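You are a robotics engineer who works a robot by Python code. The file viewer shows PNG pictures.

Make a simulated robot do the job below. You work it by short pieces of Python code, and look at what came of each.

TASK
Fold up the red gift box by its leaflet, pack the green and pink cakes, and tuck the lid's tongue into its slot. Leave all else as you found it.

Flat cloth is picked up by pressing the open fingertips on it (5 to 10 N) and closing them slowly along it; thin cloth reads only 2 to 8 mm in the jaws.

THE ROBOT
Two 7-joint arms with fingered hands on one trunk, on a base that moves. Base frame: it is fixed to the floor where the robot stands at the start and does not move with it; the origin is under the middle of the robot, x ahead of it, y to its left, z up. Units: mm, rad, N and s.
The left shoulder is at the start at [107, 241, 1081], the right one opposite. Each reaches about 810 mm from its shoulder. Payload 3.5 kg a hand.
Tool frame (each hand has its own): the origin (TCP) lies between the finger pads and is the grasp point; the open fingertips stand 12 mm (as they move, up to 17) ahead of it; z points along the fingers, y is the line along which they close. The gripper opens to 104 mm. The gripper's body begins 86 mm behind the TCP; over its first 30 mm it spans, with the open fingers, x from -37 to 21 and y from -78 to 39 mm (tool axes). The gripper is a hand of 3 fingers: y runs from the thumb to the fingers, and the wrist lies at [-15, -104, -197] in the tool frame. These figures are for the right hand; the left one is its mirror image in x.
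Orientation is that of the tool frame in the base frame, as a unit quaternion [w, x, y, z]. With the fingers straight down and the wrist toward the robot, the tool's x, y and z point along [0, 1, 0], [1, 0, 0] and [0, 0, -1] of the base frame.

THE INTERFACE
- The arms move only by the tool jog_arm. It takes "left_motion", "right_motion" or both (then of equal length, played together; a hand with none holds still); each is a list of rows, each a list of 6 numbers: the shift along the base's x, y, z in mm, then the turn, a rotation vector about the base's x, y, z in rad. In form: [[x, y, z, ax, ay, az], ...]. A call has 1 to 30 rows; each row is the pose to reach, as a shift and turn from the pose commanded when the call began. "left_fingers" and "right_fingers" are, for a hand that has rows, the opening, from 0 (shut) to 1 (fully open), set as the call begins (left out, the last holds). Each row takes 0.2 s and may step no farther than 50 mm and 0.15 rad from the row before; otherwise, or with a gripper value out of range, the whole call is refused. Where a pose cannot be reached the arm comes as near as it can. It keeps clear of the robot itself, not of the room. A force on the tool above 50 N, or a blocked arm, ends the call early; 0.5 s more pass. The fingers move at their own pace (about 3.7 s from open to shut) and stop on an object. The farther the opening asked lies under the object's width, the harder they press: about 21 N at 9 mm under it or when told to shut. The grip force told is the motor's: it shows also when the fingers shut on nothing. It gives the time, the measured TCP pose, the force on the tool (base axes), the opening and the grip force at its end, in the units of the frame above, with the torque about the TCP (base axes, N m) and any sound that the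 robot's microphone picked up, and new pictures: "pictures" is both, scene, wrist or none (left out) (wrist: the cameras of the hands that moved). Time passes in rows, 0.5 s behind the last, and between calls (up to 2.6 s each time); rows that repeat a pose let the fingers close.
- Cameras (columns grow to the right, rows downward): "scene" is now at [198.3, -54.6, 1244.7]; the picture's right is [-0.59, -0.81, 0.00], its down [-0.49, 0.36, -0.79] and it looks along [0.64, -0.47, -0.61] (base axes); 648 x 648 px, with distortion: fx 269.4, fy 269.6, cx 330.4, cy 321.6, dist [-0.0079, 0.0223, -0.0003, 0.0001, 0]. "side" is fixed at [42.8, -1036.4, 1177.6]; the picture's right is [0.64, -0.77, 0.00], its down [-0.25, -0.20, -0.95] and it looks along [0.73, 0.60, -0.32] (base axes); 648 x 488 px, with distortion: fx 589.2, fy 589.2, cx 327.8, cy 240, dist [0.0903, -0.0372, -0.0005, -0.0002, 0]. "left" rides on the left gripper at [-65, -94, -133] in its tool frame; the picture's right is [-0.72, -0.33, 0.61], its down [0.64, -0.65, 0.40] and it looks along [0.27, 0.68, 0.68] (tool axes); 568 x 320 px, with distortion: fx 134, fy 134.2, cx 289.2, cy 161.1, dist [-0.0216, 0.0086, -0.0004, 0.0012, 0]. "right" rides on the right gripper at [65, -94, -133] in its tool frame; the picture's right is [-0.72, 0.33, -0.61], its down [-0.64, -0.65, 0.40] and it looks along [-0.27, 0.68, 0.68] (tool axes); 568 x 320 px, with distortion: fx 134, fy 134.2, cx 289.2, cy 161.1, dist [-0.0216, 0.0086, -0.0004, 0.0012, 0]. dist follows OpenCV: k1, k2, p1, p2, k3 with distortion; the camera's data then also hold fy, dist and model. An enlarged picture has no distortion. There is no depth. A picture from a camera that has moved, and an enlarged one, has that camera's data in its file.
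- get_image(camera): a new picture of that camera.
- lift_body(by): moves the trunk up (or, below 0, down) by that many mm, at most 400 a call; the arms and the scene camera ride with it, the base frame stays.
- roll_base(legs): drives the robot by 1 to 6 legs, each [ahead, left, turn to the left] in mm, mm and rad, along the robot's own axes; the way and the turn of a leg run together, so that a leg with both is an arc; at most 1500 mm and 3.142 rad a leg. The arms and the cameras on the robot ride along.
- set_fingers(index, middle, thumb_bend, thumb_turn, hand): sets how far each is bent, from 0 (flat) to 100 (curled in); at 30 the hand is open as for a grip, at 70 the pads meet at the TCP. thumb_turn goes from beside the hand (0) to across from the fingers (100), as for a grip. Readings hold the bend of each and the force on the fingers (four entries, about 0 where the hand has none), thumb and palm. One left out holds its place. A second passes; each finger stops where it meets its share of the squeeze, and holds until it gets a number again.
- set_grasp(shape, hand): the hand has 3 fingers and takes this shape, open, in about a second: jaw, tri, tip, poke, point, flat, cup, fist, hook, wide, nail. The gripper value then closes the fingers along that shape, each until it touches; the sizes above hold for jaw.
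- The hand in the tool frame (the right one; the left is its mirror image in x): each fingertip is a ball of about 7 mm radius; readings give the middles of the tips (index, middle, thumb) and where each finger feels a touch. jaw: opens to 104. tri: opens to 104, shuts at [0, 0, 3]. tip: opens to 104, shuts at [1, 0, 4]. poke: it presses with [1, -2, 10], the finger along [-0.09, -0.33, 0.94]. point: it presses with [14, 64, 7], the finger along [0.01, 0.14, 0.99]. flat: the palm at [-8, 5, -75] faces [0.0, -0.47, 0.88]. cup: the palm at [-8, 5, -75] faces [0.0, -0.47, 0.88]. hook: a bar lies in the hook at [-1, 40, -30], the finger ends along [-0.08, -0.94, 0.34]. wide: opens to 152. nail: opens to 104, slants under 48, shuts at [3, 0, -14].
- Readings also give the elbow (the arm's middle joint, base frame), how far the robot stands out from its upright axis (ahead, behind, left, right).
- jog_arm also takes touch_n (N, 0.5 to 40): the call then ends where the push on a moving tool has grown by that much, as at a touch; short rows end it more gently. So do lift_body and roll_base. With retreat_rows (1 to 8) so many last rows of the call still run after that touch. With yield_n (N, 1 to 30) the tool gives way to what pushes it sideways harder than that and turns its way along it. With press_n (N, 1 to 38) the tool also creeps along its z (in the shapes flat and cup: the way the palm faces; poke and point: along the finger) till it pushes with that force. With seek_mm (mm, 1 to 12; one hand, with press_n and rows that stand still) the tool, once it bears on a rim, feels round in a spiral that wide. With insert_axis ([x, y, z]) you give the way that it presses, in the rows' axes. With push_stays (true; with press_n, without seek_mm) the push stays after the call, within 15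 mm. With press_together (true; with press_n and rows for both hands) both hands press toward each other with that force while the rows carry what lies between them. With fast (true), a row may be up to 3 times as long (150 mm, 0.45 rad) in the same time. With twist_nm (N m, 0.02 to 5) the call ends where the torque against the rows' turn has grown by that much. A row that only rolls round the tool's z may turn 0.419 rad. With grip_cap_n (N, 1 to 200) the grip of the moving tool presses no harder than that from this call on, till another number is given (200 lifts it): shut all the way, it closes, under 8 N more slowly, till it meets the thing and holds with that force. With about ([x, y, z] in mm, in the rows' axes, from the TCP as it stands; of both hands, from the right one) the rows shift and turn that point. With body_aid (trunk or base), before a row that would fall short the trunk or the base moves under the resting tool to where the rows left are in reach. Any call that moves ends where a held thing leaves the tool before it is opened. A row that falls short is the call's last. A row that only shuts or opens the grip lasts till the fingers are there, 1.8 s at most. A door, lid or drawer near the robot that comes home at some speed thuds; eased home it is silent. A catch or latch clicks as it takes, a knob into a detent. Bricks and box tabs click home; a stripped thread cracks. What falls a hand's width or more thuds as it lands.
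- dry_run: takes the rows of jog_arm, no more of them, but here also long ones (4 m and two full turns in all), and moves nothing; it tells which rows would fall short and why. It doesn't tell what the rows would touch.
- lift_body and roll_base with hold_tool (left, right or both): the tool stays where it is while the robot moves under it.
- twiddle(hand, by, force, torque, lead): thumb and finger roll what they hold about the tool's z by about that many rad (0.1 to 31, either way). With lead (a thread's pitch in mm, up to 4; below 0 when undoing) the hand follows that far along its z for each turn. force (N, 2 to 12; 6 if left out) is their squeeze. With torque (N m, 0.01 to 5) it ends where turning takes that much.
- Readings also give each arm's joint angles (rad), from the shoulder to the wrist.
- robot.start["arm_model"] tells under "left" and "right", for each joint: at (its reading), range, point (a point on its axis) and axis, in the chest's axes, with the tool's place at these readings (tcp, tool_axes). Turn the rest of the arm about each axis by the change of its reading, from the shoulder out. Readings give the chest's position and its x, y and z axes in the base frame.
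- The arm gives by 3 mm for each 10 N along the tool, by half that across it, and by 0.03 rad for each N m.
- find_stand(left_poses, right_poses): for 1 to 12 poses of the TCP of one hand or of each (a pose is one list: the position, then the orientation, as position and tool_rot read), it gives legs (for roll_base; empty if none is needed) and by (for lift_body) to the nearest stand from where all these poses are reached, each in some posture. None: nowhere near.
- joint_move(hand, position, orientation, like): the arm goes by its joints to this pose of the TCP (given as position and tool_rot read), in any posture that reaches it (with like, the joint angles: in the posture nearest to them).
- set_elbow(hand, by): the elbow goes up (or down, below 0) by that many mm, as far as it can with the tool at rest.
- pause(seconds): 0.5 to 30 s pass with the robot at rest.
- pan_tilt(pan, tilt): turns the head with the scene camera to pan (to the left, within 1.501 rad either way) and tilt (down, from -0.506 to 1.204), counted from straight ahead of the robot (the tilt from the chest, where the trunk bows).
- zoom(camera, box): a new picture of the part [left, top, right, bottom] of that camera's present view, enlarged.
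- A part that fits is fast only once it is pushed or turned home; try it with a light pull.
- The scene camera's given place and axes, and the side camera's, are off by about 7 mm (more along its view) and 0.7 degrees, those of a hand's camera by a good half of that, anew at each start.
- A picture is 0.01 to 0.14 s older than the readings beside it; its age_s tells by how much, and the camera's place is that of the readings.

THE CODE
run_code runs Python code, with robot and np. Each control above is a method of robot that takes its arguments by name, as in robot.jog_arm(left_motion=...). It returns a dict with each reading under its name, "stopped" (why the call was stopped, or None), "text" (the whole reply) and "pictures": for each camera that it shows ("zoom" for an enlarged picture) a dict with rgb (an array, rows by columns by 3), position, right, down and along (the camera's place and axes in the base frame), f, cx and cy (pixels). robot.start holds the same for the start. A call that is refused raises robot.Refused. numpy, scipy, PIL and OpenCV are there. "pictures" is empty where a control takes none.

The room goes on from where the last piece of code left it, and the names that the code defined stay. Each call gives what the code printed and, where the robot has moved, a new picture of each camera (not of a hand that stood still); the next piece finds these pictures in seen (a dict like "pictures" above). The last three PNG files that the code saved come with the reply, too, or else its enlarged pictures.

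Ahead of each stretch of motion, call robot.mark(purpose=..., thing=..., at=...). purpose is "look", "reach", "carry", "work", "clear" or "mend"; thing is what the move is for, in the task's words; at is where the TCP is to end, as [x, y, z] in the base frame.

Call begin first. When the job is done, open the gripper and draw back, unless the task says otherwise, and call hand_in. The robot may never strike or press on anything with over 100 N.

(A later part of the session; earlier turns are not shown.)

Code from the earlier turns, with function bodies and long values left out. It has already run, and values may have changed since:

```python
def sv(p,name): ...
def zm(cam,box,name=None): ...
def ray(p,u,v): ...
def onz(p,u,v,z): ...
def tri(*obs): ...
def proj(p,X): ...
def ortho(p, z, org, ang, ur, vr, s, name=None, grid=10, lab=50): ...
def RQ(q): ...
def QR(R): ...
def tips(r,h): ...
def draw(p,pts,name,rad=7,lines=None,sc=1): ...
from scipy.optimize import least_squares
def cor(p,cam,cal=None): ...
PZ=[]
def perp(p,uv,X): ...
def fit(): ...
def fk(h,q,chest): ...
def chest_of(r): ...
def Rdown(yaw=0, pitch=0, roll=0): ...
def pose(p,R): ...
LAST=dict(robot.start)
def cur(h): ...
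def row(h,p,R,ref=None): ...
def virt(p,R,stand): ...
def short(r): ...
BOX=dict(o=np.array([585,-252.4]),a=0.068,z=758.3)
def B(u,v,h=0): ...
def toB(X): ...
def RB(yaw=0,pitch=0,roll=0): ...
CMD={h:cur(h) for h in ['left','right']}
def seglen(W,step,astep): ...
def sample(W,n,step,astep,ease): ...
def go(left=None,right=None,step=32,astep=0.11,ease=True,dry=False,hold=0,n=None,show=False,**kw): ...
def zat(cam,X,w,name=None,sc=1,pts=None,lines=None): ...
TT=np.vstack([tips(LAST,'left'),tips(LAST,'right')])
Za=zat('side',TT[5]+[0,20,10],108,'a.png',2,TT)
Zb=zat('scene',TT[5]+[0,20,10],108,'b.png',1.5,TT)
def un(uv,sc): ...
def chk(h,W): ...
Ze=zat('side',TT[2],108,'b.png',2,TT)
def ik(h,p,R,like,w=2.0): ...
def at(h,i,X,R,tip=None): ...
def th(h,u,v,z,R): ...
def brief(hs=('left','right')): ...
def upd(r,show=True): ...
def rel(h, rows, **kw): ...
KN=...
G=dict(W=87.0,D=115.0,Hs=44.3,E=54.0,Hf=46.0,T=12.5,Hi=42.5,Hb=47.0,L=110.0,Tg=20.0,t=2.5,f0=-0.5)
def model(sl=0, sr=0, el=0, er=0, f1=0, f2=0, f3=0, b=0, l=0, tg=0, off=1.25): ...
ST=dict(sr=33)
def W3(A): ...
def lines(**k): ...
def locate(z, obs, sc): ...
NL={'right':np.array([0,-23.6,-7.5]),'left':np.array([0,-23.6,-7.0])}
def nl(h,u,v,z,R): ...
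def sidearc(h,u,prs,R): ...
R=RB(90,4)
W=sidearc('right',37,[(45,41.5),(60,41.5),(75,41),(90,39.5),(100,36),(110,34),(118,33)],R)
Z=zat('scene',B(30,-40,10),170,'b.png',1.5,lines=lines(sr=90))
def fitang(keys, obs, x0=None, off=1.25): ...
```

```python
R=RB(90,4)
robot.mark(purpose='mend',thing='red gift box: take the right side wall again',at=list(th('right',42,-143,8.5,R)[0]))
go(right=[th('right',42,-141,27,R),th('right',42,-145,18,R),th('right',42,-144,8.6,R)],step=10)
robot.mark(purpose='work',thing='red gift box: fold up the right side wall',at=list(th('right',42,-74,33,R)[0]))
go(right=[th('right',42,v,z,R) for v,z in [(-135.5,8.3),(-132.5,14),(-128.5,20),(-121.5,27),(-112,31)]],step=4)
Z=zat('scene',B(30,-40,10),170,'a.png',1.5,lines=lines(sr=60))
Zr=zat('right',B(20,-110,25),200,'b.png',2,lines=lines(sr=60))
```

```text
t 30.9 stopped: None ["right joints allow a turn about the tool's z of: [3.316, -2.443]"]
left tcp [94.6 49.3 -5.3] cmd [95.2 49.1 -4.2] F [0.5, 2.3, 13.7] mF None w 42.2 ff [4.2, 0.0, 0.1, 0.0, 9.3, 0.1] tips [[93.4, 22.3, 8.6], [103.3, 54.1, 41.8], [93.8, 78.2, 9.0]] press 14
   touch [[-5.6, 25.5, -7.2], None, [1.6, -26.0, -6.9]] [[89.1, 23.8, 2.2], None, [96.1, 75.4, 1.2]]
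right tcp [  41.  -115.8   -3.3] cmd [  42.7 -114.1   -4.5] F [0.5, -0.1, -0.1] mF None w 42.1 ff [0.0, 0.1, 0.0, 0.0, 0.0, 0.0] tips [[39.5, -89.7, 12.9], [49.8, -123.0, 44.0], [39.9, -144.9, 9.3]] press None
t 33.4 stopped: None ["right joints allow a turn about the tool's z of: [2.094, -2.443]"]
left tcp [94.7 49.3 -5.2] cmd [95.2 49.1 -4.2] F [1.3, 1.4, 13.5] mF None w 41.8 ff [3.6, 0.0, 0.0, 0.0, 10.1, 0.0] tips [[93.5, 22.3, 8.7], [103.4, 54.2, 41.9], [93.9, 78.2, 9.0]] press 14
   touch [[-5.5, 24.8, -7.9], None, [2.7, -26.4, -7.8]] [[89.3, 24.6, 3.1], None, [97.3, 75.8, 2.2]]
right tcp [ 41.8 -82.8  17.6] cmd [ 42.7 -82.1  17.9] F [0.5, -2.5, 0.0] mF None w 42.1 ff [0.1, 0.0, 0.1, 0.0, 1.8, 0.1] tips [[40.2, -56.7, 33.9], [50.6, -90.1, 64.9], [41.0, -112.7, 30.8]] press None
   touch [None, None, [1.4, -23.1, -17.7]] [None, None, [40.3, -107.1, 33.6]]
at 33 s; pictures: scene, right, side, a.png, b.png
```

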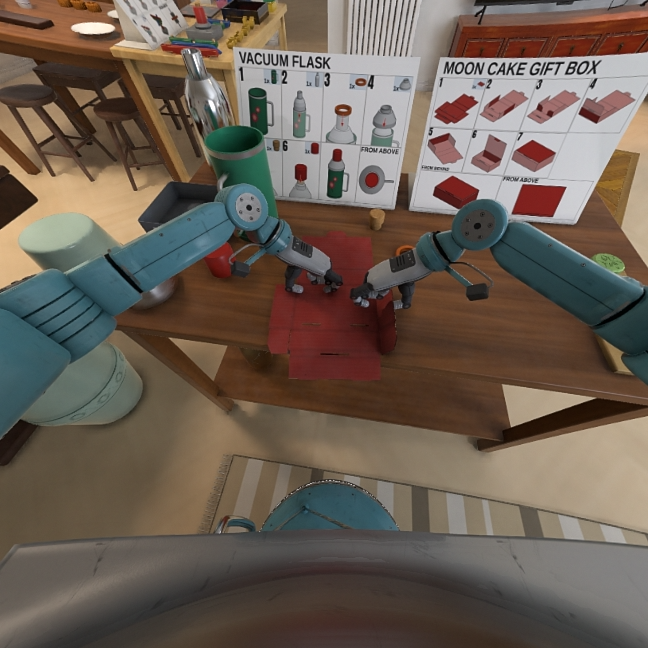

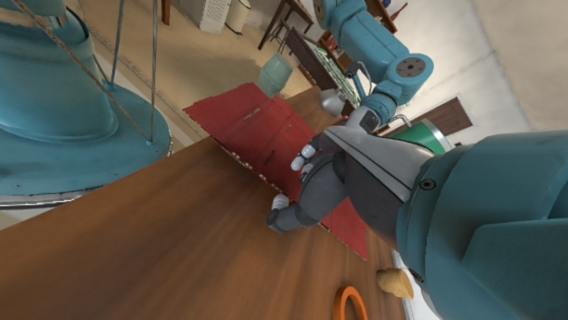

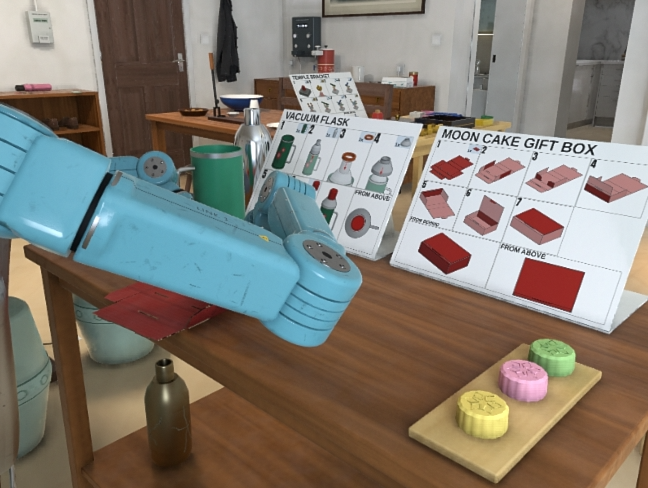

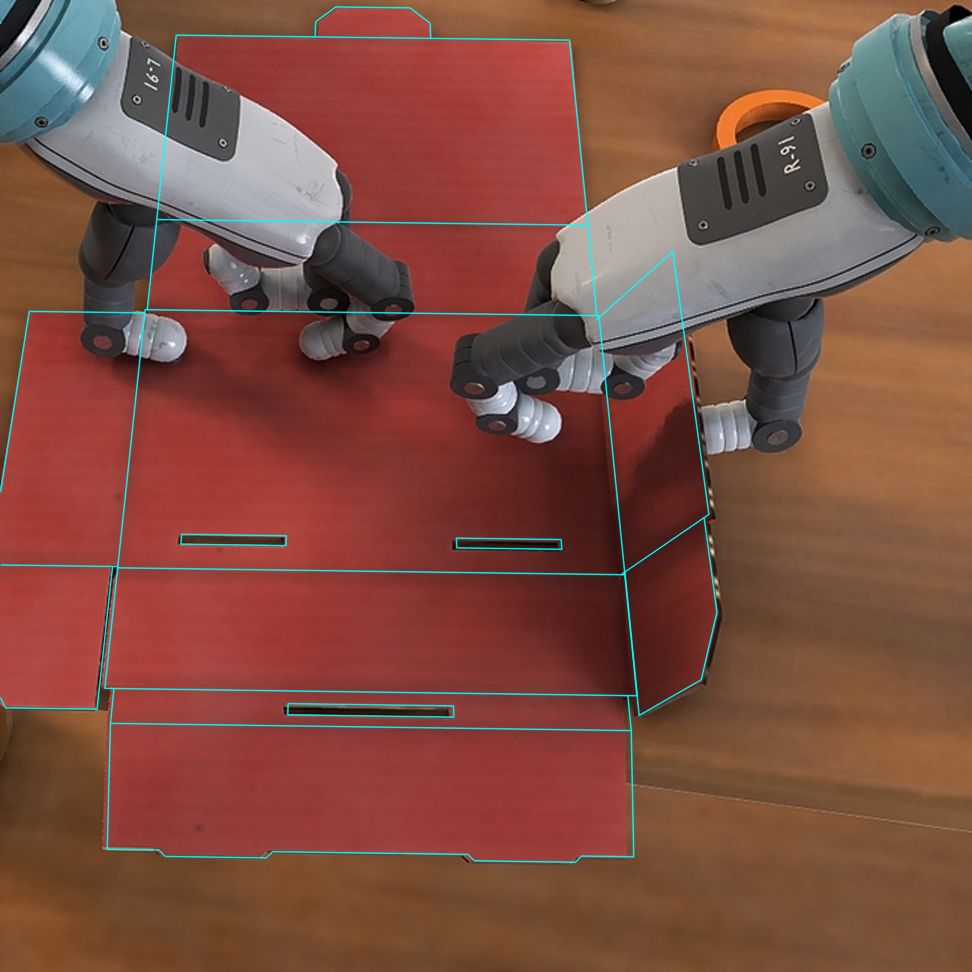

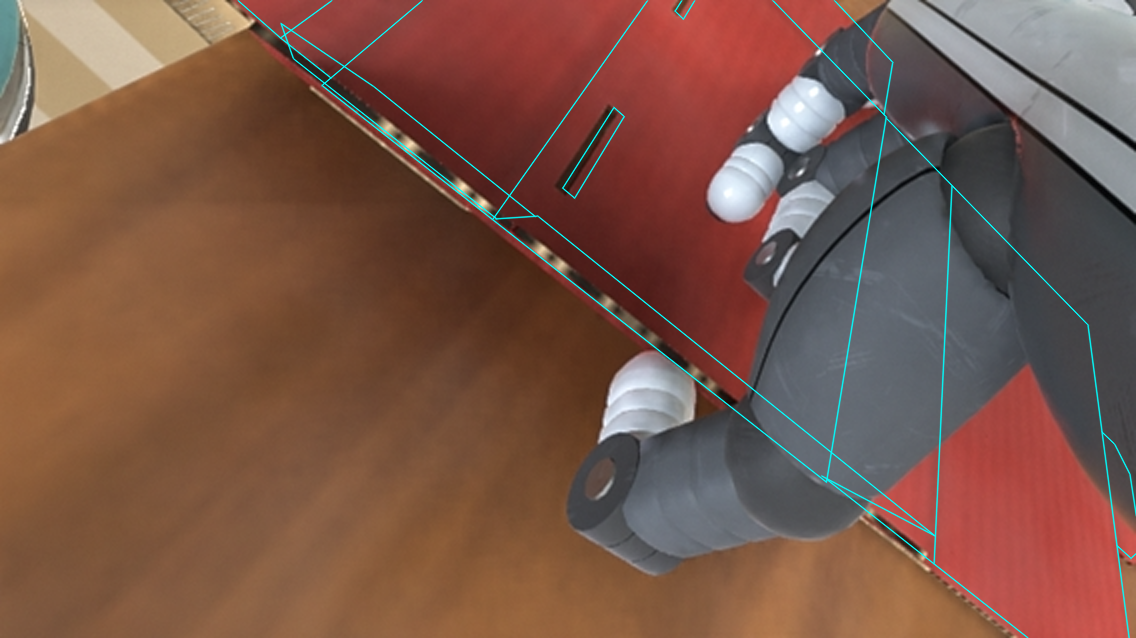

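```python
go(right=[th('right',42,v,z,R) for v,z in [(-103,34),(-95,35),(-85,34.5),(-76,33)]],step=5.5)
Z1=zat('scene',B(30,-40,10),170,'a.png',1.5,lines=lines(sr=120))
go(right=[th('right',38,-106,33,R)],step=7)
Z=zat('scene',B(30,-40,10),170,'b.png',1.5,lines=lines(sr=90))
```

```text
t 35.1 stopped: None ["right joints allow a turn about the tool's z of: [3.316, -2.443]"]
left tcp [94.7 49.2 -5. ] cmd [95.2 49.1 -4.2] F [1.2, 1.6, 14.4] mF None w 41.7 ff [4.1, 0.0, 0.0, 0.0, 10.2, 0.1] tips [[93.5, 22.2, 9.0], [103.4, 54.2, 42.0], [93.9, 78.1, 9.2]] press 14
   touch [[-4.4, 24.8, -5.9], None, [2.3, -26.0, -7.6]] [[90.4, 24.5, 1.3], None, [96.9, 75.3, 2.1]]
right tcp [ 41.2 -46.5  19.5] cmd [ 42.7 -46.1  19.9] F [0.2, -1.7, 0.7] mF None w 42.2 ff [0.0, 0.0, 0.0, 0.0, 2.0, 0.0] tips [[39.7, -20.4, 35.7], [50.0, -53.7, 66.8], [38.8, -74.9, 32.7]] press None
   touch [None, None, [-1.2, -23.0, -7.4]] [None, None, [42.4, -69.9, 25.3]]
t 36.5 stopped: None ["right joints allow a turn about the tool's z of: [2.094, -2.443]"]
left tcp [94.6 49.3 -4.9] cmd [95.2 49.1 -4.2] F [0.3, 1.8, 13.9] mF None w 41.6 ff [4.1, 0.0, 0.0, 0.0, 10.0, 0.0] tips [[93.5, 22.3, 9.0], [103.3, 54.2, 42.2], [93.8, 78.2, 9.3]] press 14
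   touch [[-5.8, 25.2, -5.4], None, [1.7, -25.0, -7.1]] [[89.0, 24.1, 0.9], None, [96.1, 74.4, 1.8]]
right tcp [ 38.5 -74.9  21.1] cmd [ 38.7 -76.1  19.9] F [0.1, 0.3, -0.3] mF None w 42.2 ff [0.1, 0.1, 0.0, 0.1, 0.2, 0.1] tips [[37.0, -48.8, 37.3], [47.2, -82.1, 68.5], [38.0, -103.4, 34.4]] press None
at 36 s; pictures: scene, right, side, a.png, b.png
```

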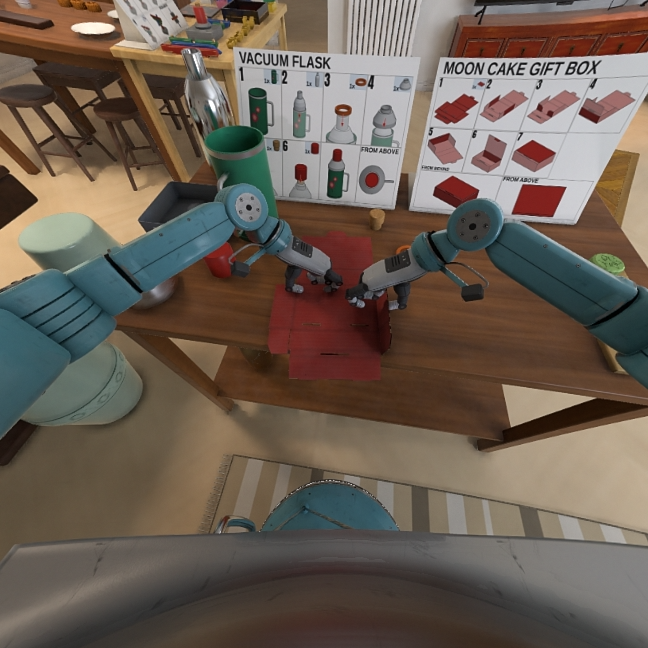

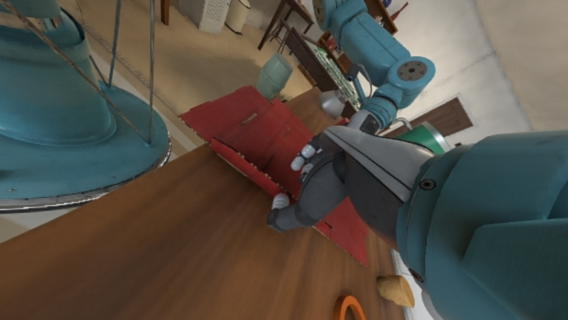

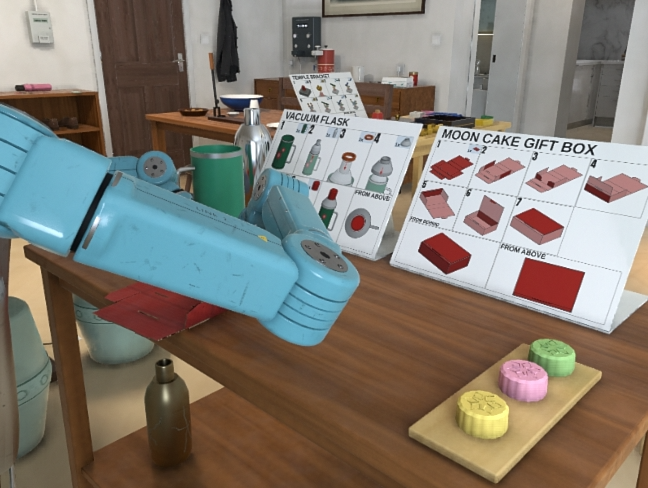

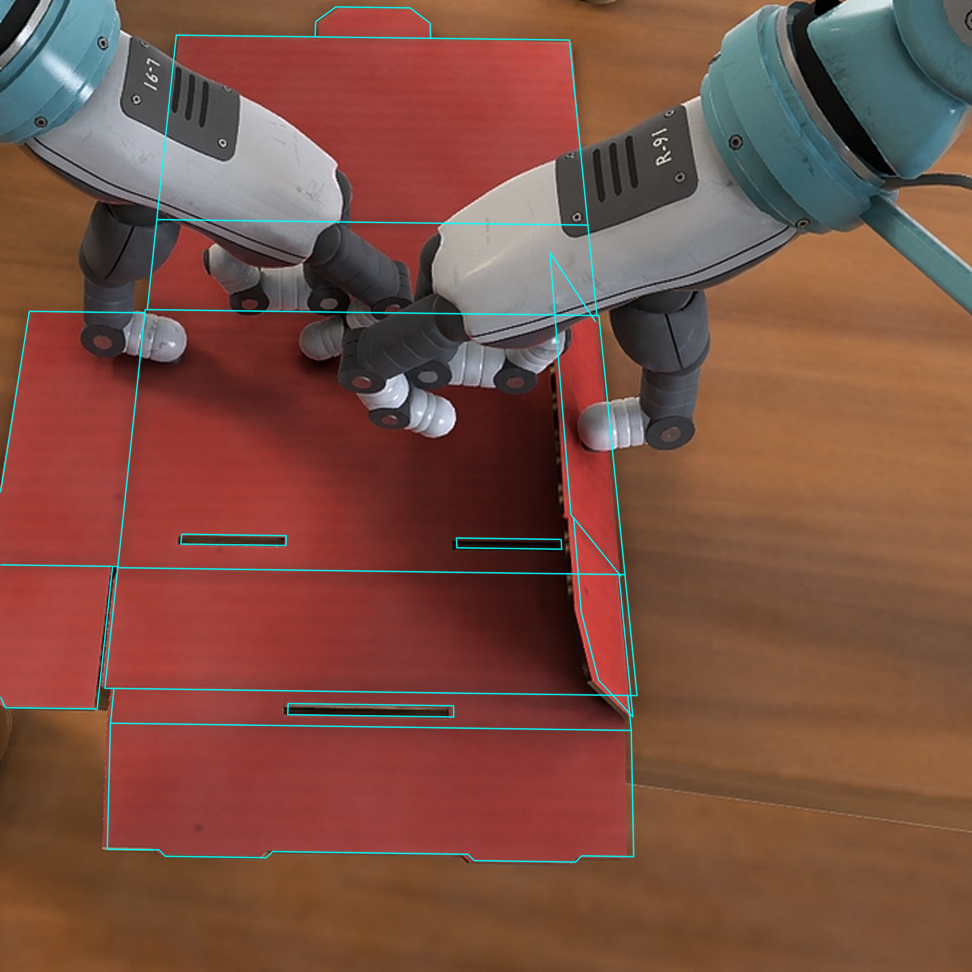

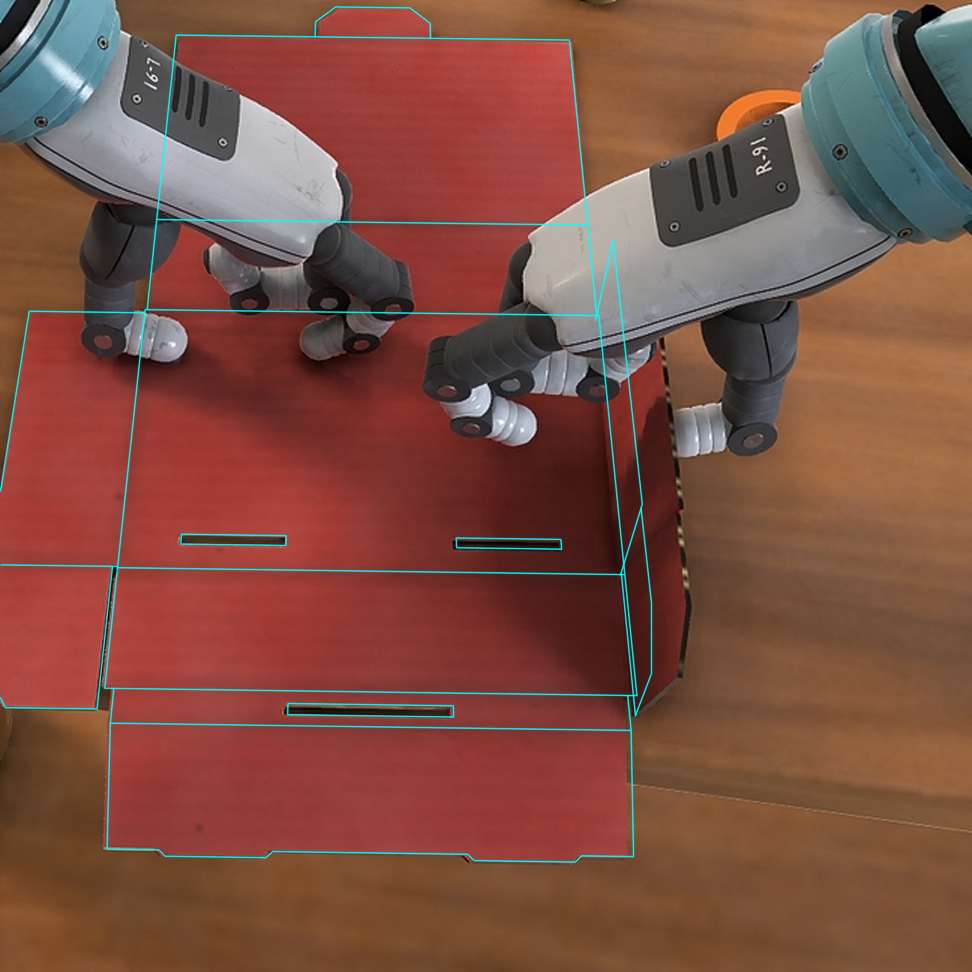

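```python
go(right=[th('right',40,v,z,R) for v,z in [(-95,35),(-85,35.5),(-76,34.5),(-69.5,31),(-64.5,25.5)]],step=6,hold=2)
Z1=zat('scene',B(30,-40,10),170,'a.png',1.5,lines=lines(sr=150))
go(right=[th('right',40,-78,35,R),th('right',38,-104,35,R)],step=7)
Z=zat('scene',B(30,-40,10),170,'b.png',1.5,lines=lines(sr=90))
```

```text
t 38.7 stopped: None ["right joints allow a turn about the tool's z of: [2.094, -2.443]"]
left tcp [94.7 49.1 -5.1] cmd [95.2 49.1 -4.2] F [0.4, 1.6, 13.6] mF [0.37, 2.02, 13.87] w 41.1 ff [5.4, 0.0, 0.0, 0.0, 8.7, 0.0] tips [[93.6, 22.1, 8.9], [103.4, 54.1, 41.9], [93.9, 78.0, 9.1]] press 14
   touch [[-4.9, 25.0, -6.5], None, [2.2, -25.5, -6.7]] [[90.0, 24.2, 1.8], None, [96.7, 74.7, 1.1]]
right tcp [ 39.9 -35.6  14. ] cmd [ 40.7 -34.6  12.4] F [0.8, -5.8, 4.4] mF [1.3, -5.34, 5.21] w 42.0 ff [0.0, 0.0, 0.1, 0.0, 7.3, 0.1] tips [[38.5, -9.5, 30.2], [48.6, -42.8, 61.4], [38.4, -66.1, 26.8]] press None
   touch [None, None, [-2.9, -24.3, -6.5]] [None, None, [42.7, -60.3, 18.8]]
t 40.6 stopped: None ["right joints allow a turn about the tool's z of: [3.142, -2.443]"]
left tcp [94.7 49.5 -5.4] cmd [95.2 49.1 -4.2] F [0.4, 1.7, 13.3] mF None w 42.4 ff [3.5, 0.0, 0.0, 0.0, 9.9, 0.0] tips [[93.6, 22.4, 8.5], [103.4, 54.3, 41.7], [93.9, 78.4, 8.9]] press 14
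   touch [[-4.8, 24.9, -7.5], None, [1.7, -26.8, -7.7]] [[90.1, 24.6, 2.4], None, [96.2, 76.4, 1.9]]
right tcp [ 38.2 -74.   22.3] cmd [ 38.7 -74.1  21.9] F [0.0, -0.4, 0.9] mF None w 42.1 ff [0.0, 0.1, 0.0, 0.0, 0.1, 0.1] tips [[36.7, -48.0, 38.5], [47.0, -81.3, 69.6], [36.9, -103.7, 35.6]] press None
at 41 s; pictures: scene, side, a.png, b.png
```

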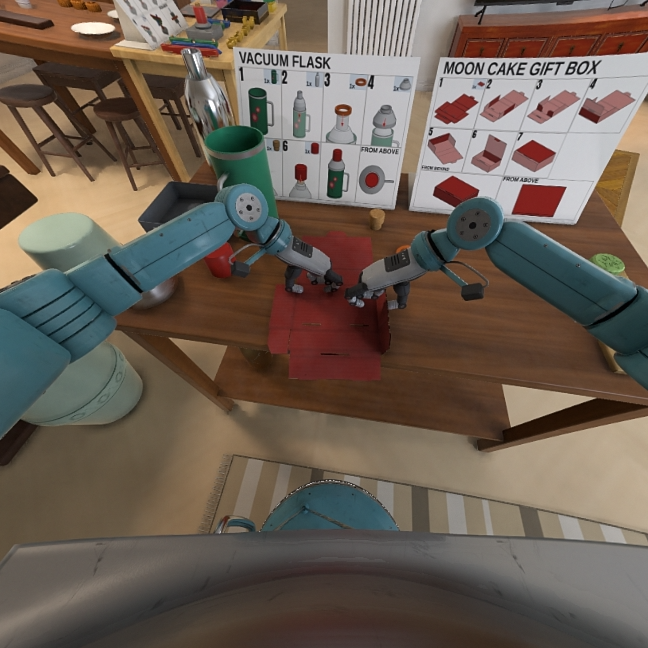

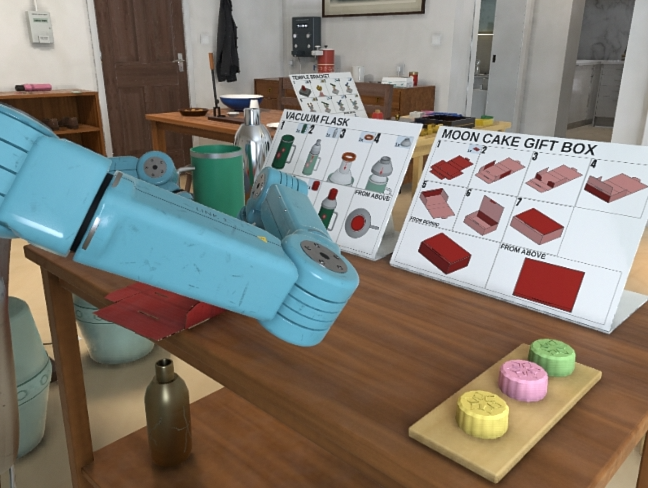

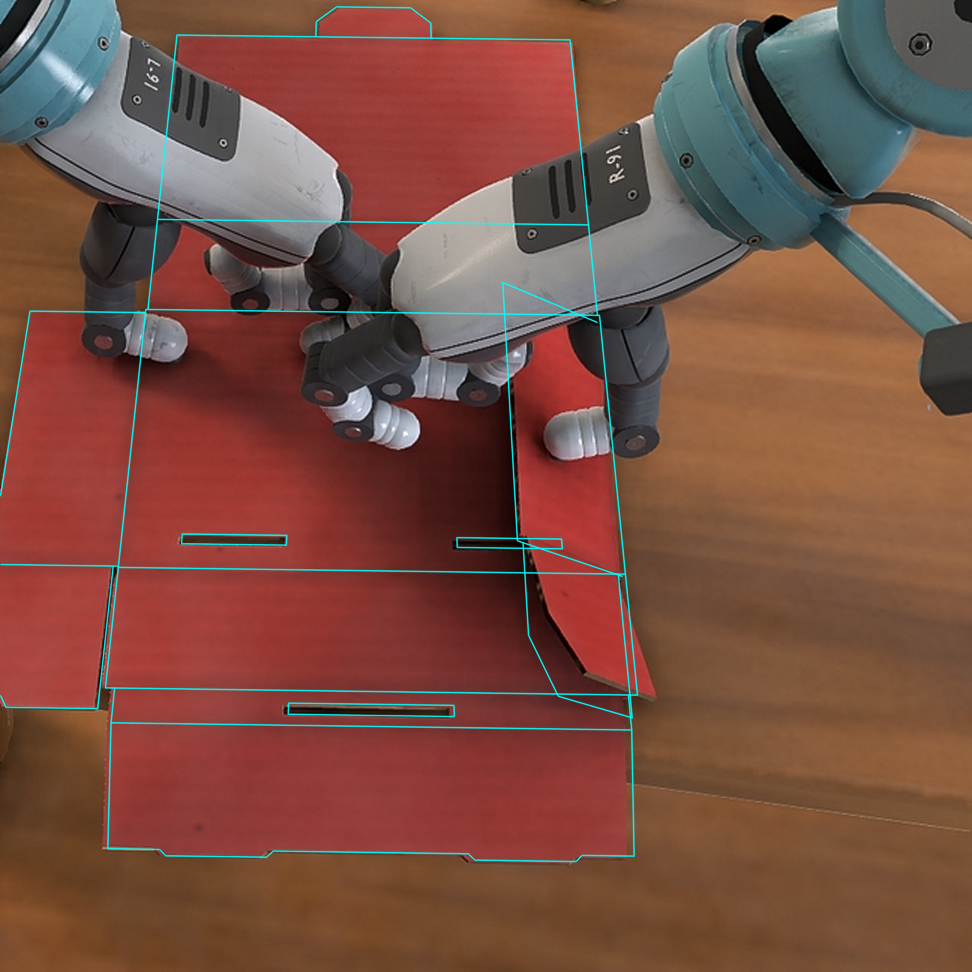

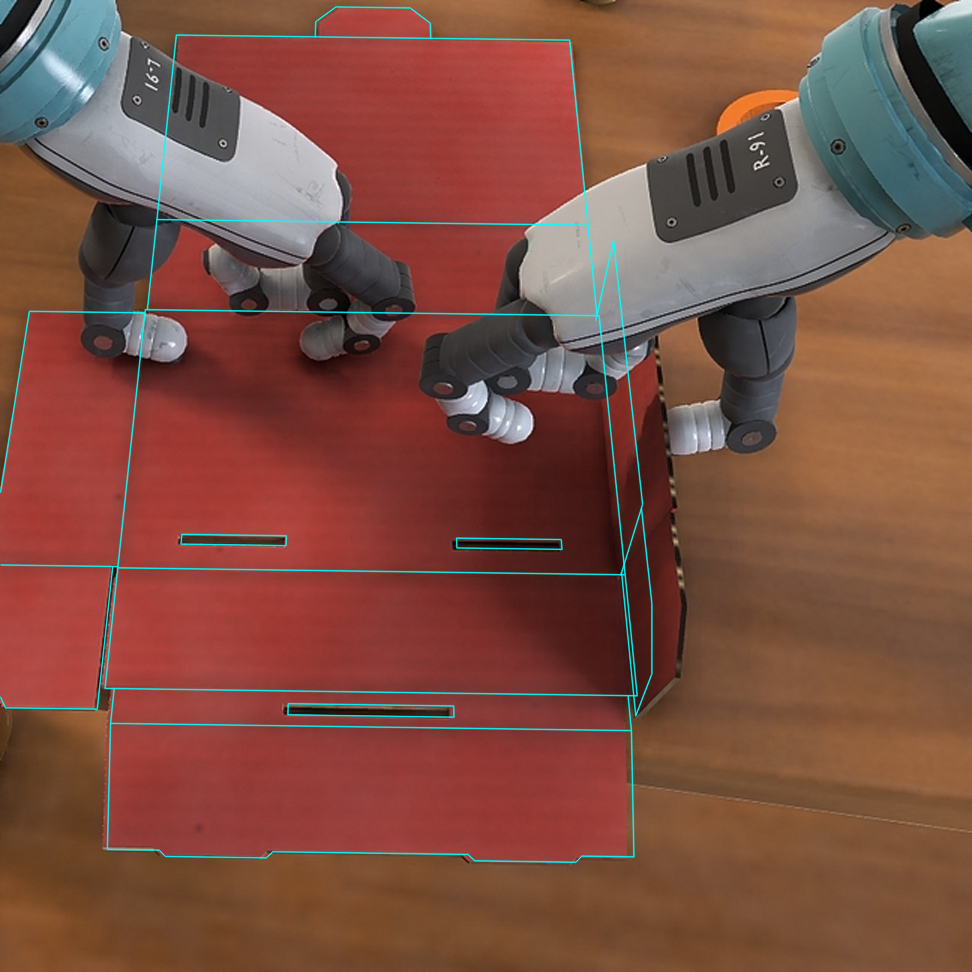

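```python
fitang(['sr'],[(Z,1.5,'sideR',1,(671,511)),(Z,1.5,'earR',2,(676,676)),(Z,1.5,'earR',3,(681,606))],[75])
Zr=zat('right',tips(LAST,'right')[2],95,'a.png',2)
Zs=zat('side',B(-10,-90,15),108,'b.png',2,lines=lines())
Zl=zat('left',B(20,-90,20),95,'c.png',2,lines=lines())
r=robot.get_image(camera='right'); print(r['text'])
```

```text
{'sr': 77.0} [1.7 0.7 0.5]
taken
at 41 s; pictures: a.png, b.png, c.png
```

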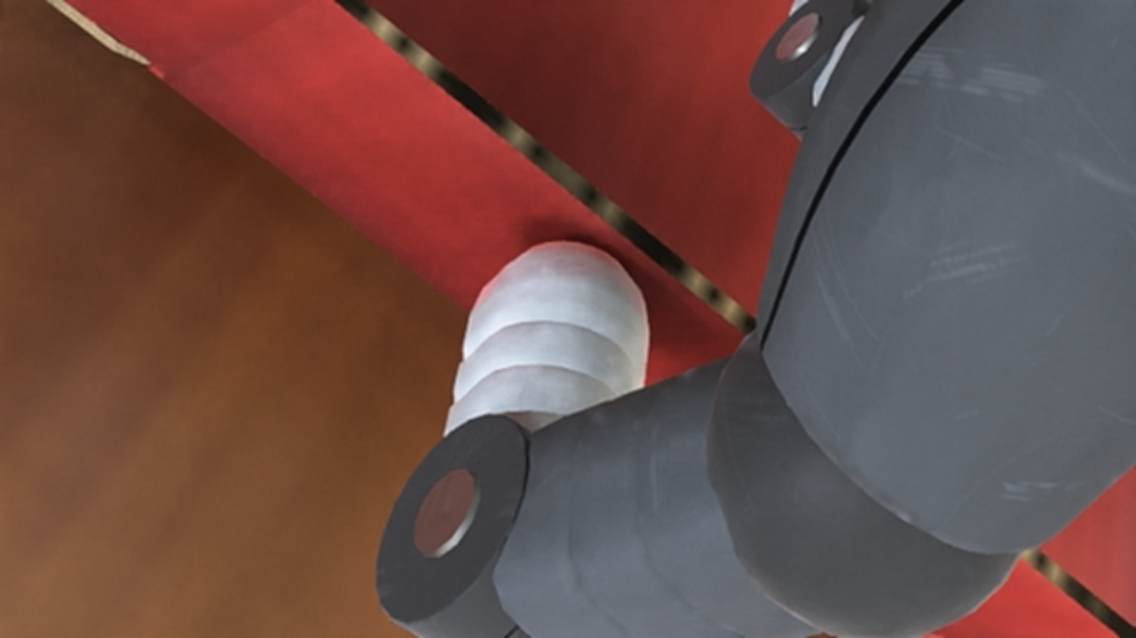

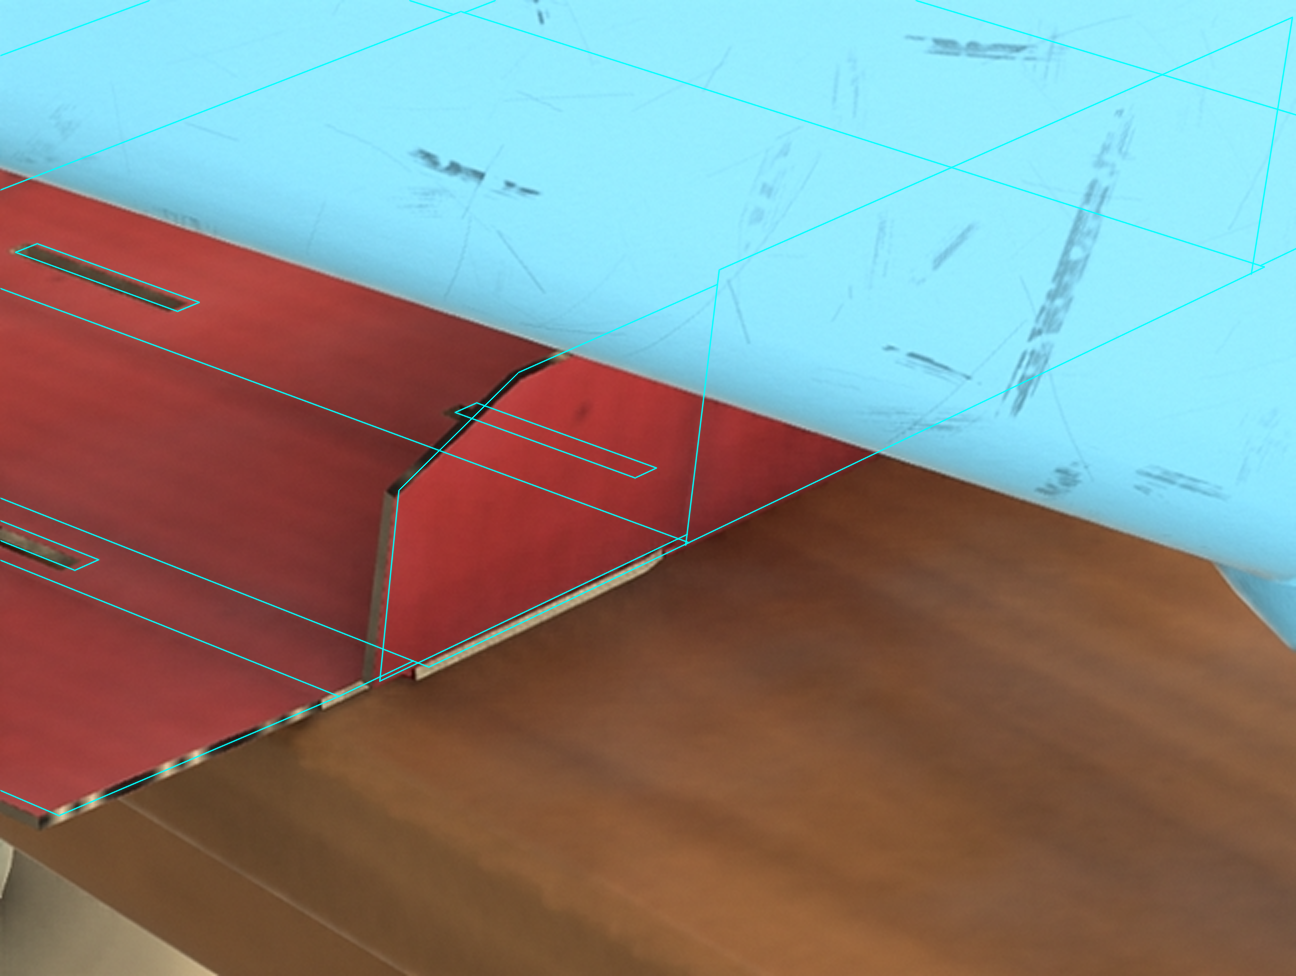

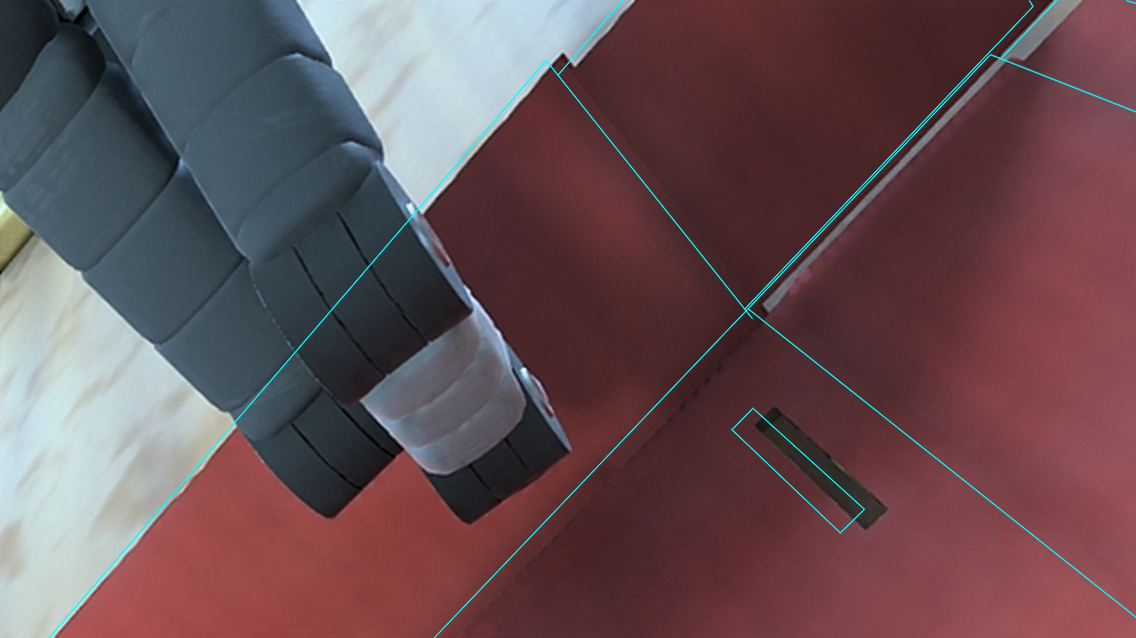

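```python
RL=RB(-90,4); RR=RB(90,1)
CMD['left']=(cur('left')[0]+[0,0,-3],cur('left')[1])
Lw=[(B(95,52,10),RB(-90,1)),th('left',85,128,26,RL),th('left',42,143,17,RL)]
Rw=[th('right',40,-106,60,RB(90,4)),th('right',70,-75,62,RR),(B(103,-19,42),RR),(B(103,-19,2),RR)]
go(Lw,Rw,step=14,dry=True)
robot.mark(purpose='reach',thing='red gift box: floor and left side wall',at=list(Lw[-1][0]))
go(Lw,Rw,step=14)
robot.mark(purpose='work',thing='red gift box: hold the floor down',at=list(B(103,-19,-4)))
go(right=[CMD['right']],n=6,press_n=14,push_stays=True)
Z=zat('scene',B(30,20,10),170,'a.png',1.5,lines=lines())
```

```text
11 rows every row is in reach
t 43.4 stopped: None ["left joints allow a turn about the tool's z of: [2.443, -3.316]", "right joints allow a turn about the tool's z of: [3.316, -0.698]"]
left tcp [ 42.3 114.1  -0.4] cmd [ 42.9 113.3   4.6] F [0.0, -0.4, -0.5] mF None w 42.4 ff [0.0, 0.0, 0.0, 0.0, 0.0, 0.1] tips [[41.0, 87.9, 15.0], [51.2, 121.5, 46.3], [41.5, 143.4, 11.0]] press None
right tcp [102.5 -21.3   1.8] cmd [103. -19.   2.] F [-0.2, -0.5, -0.4] mF None w 42.1 ff [0.0, 0.0, 0.1, 0.0, 0.0, 0.1] tips [[101.0, 5.6, 16.5], [111.3, -25.9, 49.5], [101.2, -50.2, 16.8]] press None
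t 44.7 stopped: None ["right joints allow a turn about the tool's z of: [3.316, -0.698]"]
left tcp [ 40.6 112.3   0.1] cmd [ 42.9 113.3   4.6] F [1.2, 0.2, -1.1] mF [-0.15, 0.1, -0.14] w 42.4 ff [0.0, 0.0, 0.1, 0.1, 0.0, 0.0] tips [[39.4, 86.2, 15.5], [49.6, 119.8, 46.8], [40.0, 141.6, 11.5]] press None
right tcp [104.  -20.6  -4.2] cmd [104.  -20.6  -4.2] F [-1.3, -2.4, 14.6] mF [-1.28, -1.98, 9.59] w 42.5 ff [3.4, 0.0, 0.0, 0.1, 10.6, 0.0] tips [[102.5, 6.3, 10.6], [112.7, -25.3, 43.5], [102.7, -49.5, 10.7]] press 14
   touch [[5.4, 24.8, -7.2], None, [-2.5, -26.1, -7.7]] [[98.7, 4.1, 3.3], None, [106.4, -46.8, 3.1]]
at 45 s; pictures: scene, right, left, side, a.png
```

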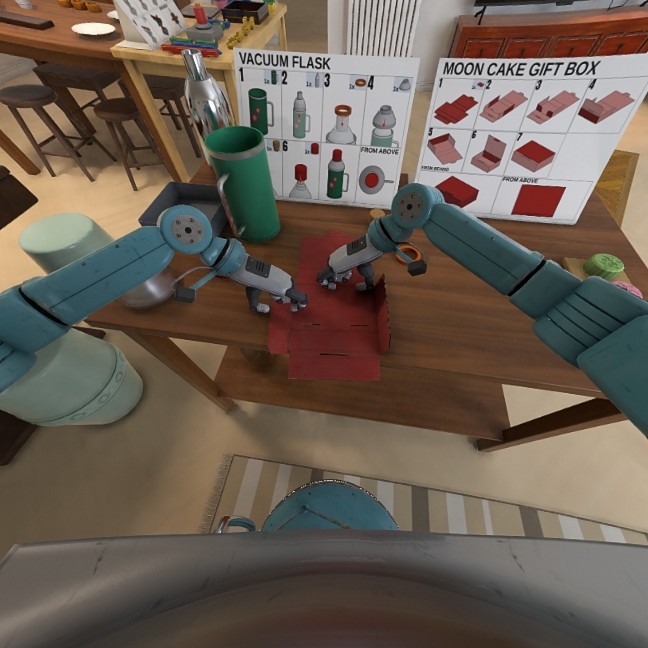

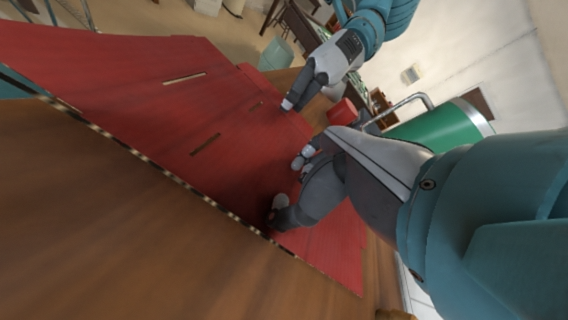

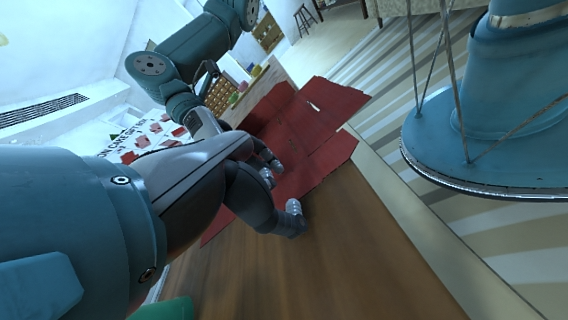

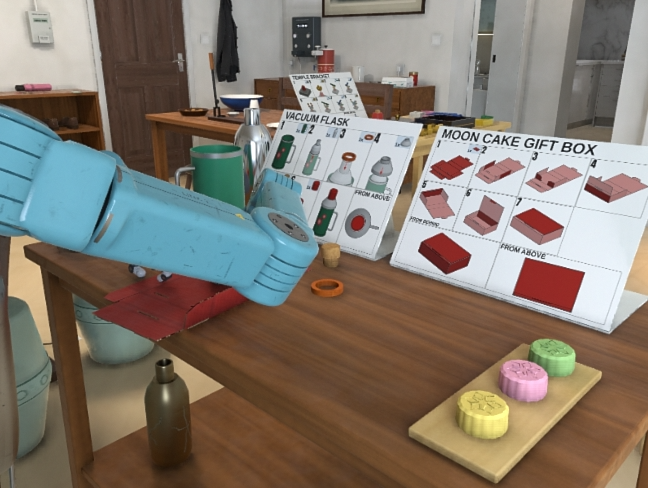

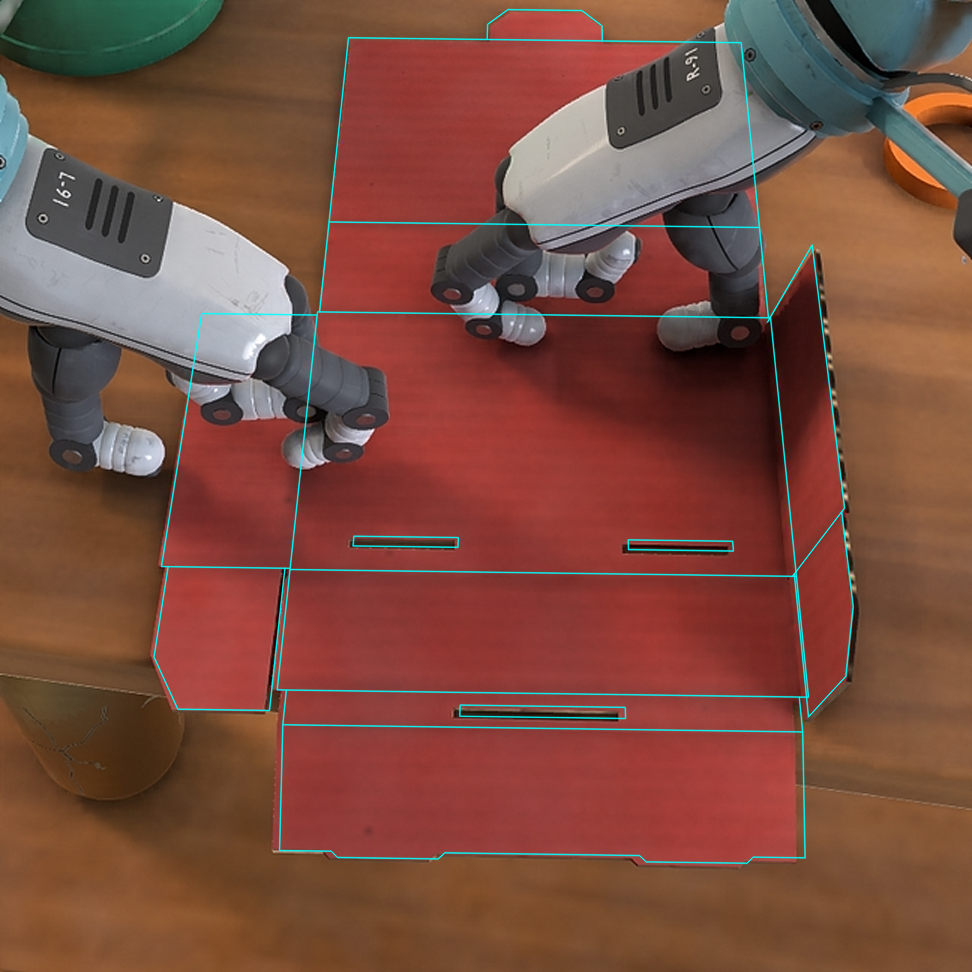

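```python
FL=[(11.4,66,2.5),(11.4,29.6,2.5),(11.4,-29.6,2.5),(11.4,-66,2.5)]
LIDC=[(272,86.2,2.5),(272,-86.2,2.5)]
locate(Z,list(zip(FL+[(-53.1,26.9,2.5),(-53.1,-26.9,2.5),LIDC[0],(-101.5,81,2.5),(-101.5,-81,2.5)],[(349,542),(456,543.5),(623,547),(729,548.5),(454,712.5),(620,715),(349,37),(273,850),(798,858)])),1.5)
robot.mark(purpose='work',thing='red gift box: fold up the left side wall',at=list(th('left',40,64.5,25.5,RL)[0]))
p0,R0=cur('left'); print(toB(tips(LAST,'left')))
rel('left',[[0,0,-2],[0,0,-4],[0,-1,-4.5]]+[[0,-d,-4.5] for d in (3,5,6.5,7.5,8,8)],press_n=2.5)
Z=zat('scene',tips(LAST,'left')[2],108,'a.png',1.5)
```

```text
{'o': array([ 583.4, -250.4]), 'a': np.float64(0.05443592435517181), 'z': 760.0} [0.3 0.7 0.5 0.1 0.4 0.1 0.2 0.1 0.9]
[[ 39.5  85.1  15.5]
 [ 49.6 118.8  46.8]
 [ 39.8 140.6  11.5]]
t 47.1 stopped None []
left tcp [ 42.3 106.7  -5.2] cmd [ 42.3 106.7  -5.2] F [0.6, 8.1, 1.6] mF None w 42.8 ff [0.0, 0.0, 0.1, 0.0, 8.3, 0.0] tips [[41.2, 80.4, 10.1], [51.2, 114.0, 41.5], [41.6, 137.4, 7.4]] press None
   touch [None, None, [2.3, -25.4, -7.1]] [None, None, [44.4, 132.5, 0.2]]
right tcp [104.9 -21.   -4.2] cmd [104.8 -21.3  -4.2] F [-1.9, -3.5, 12.9] mF None w 41.5 ff [4.8, 0.1, 0.0, 0.0, 8.5, 0.0] tips [[103.2, 5.9, 10.6], [113.6, -25.6, 43.5], [104.5, -49.8, 10.1]] press 14
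   touch [[5.8, 24.5, -7.2], None, [-2.3, -27.1, -6.7]] [[98.9, 3.4, 3.3], None, [107.4, -48.2, 2.1]]
at 47 s; pictures: scene, left, side, a.png
```

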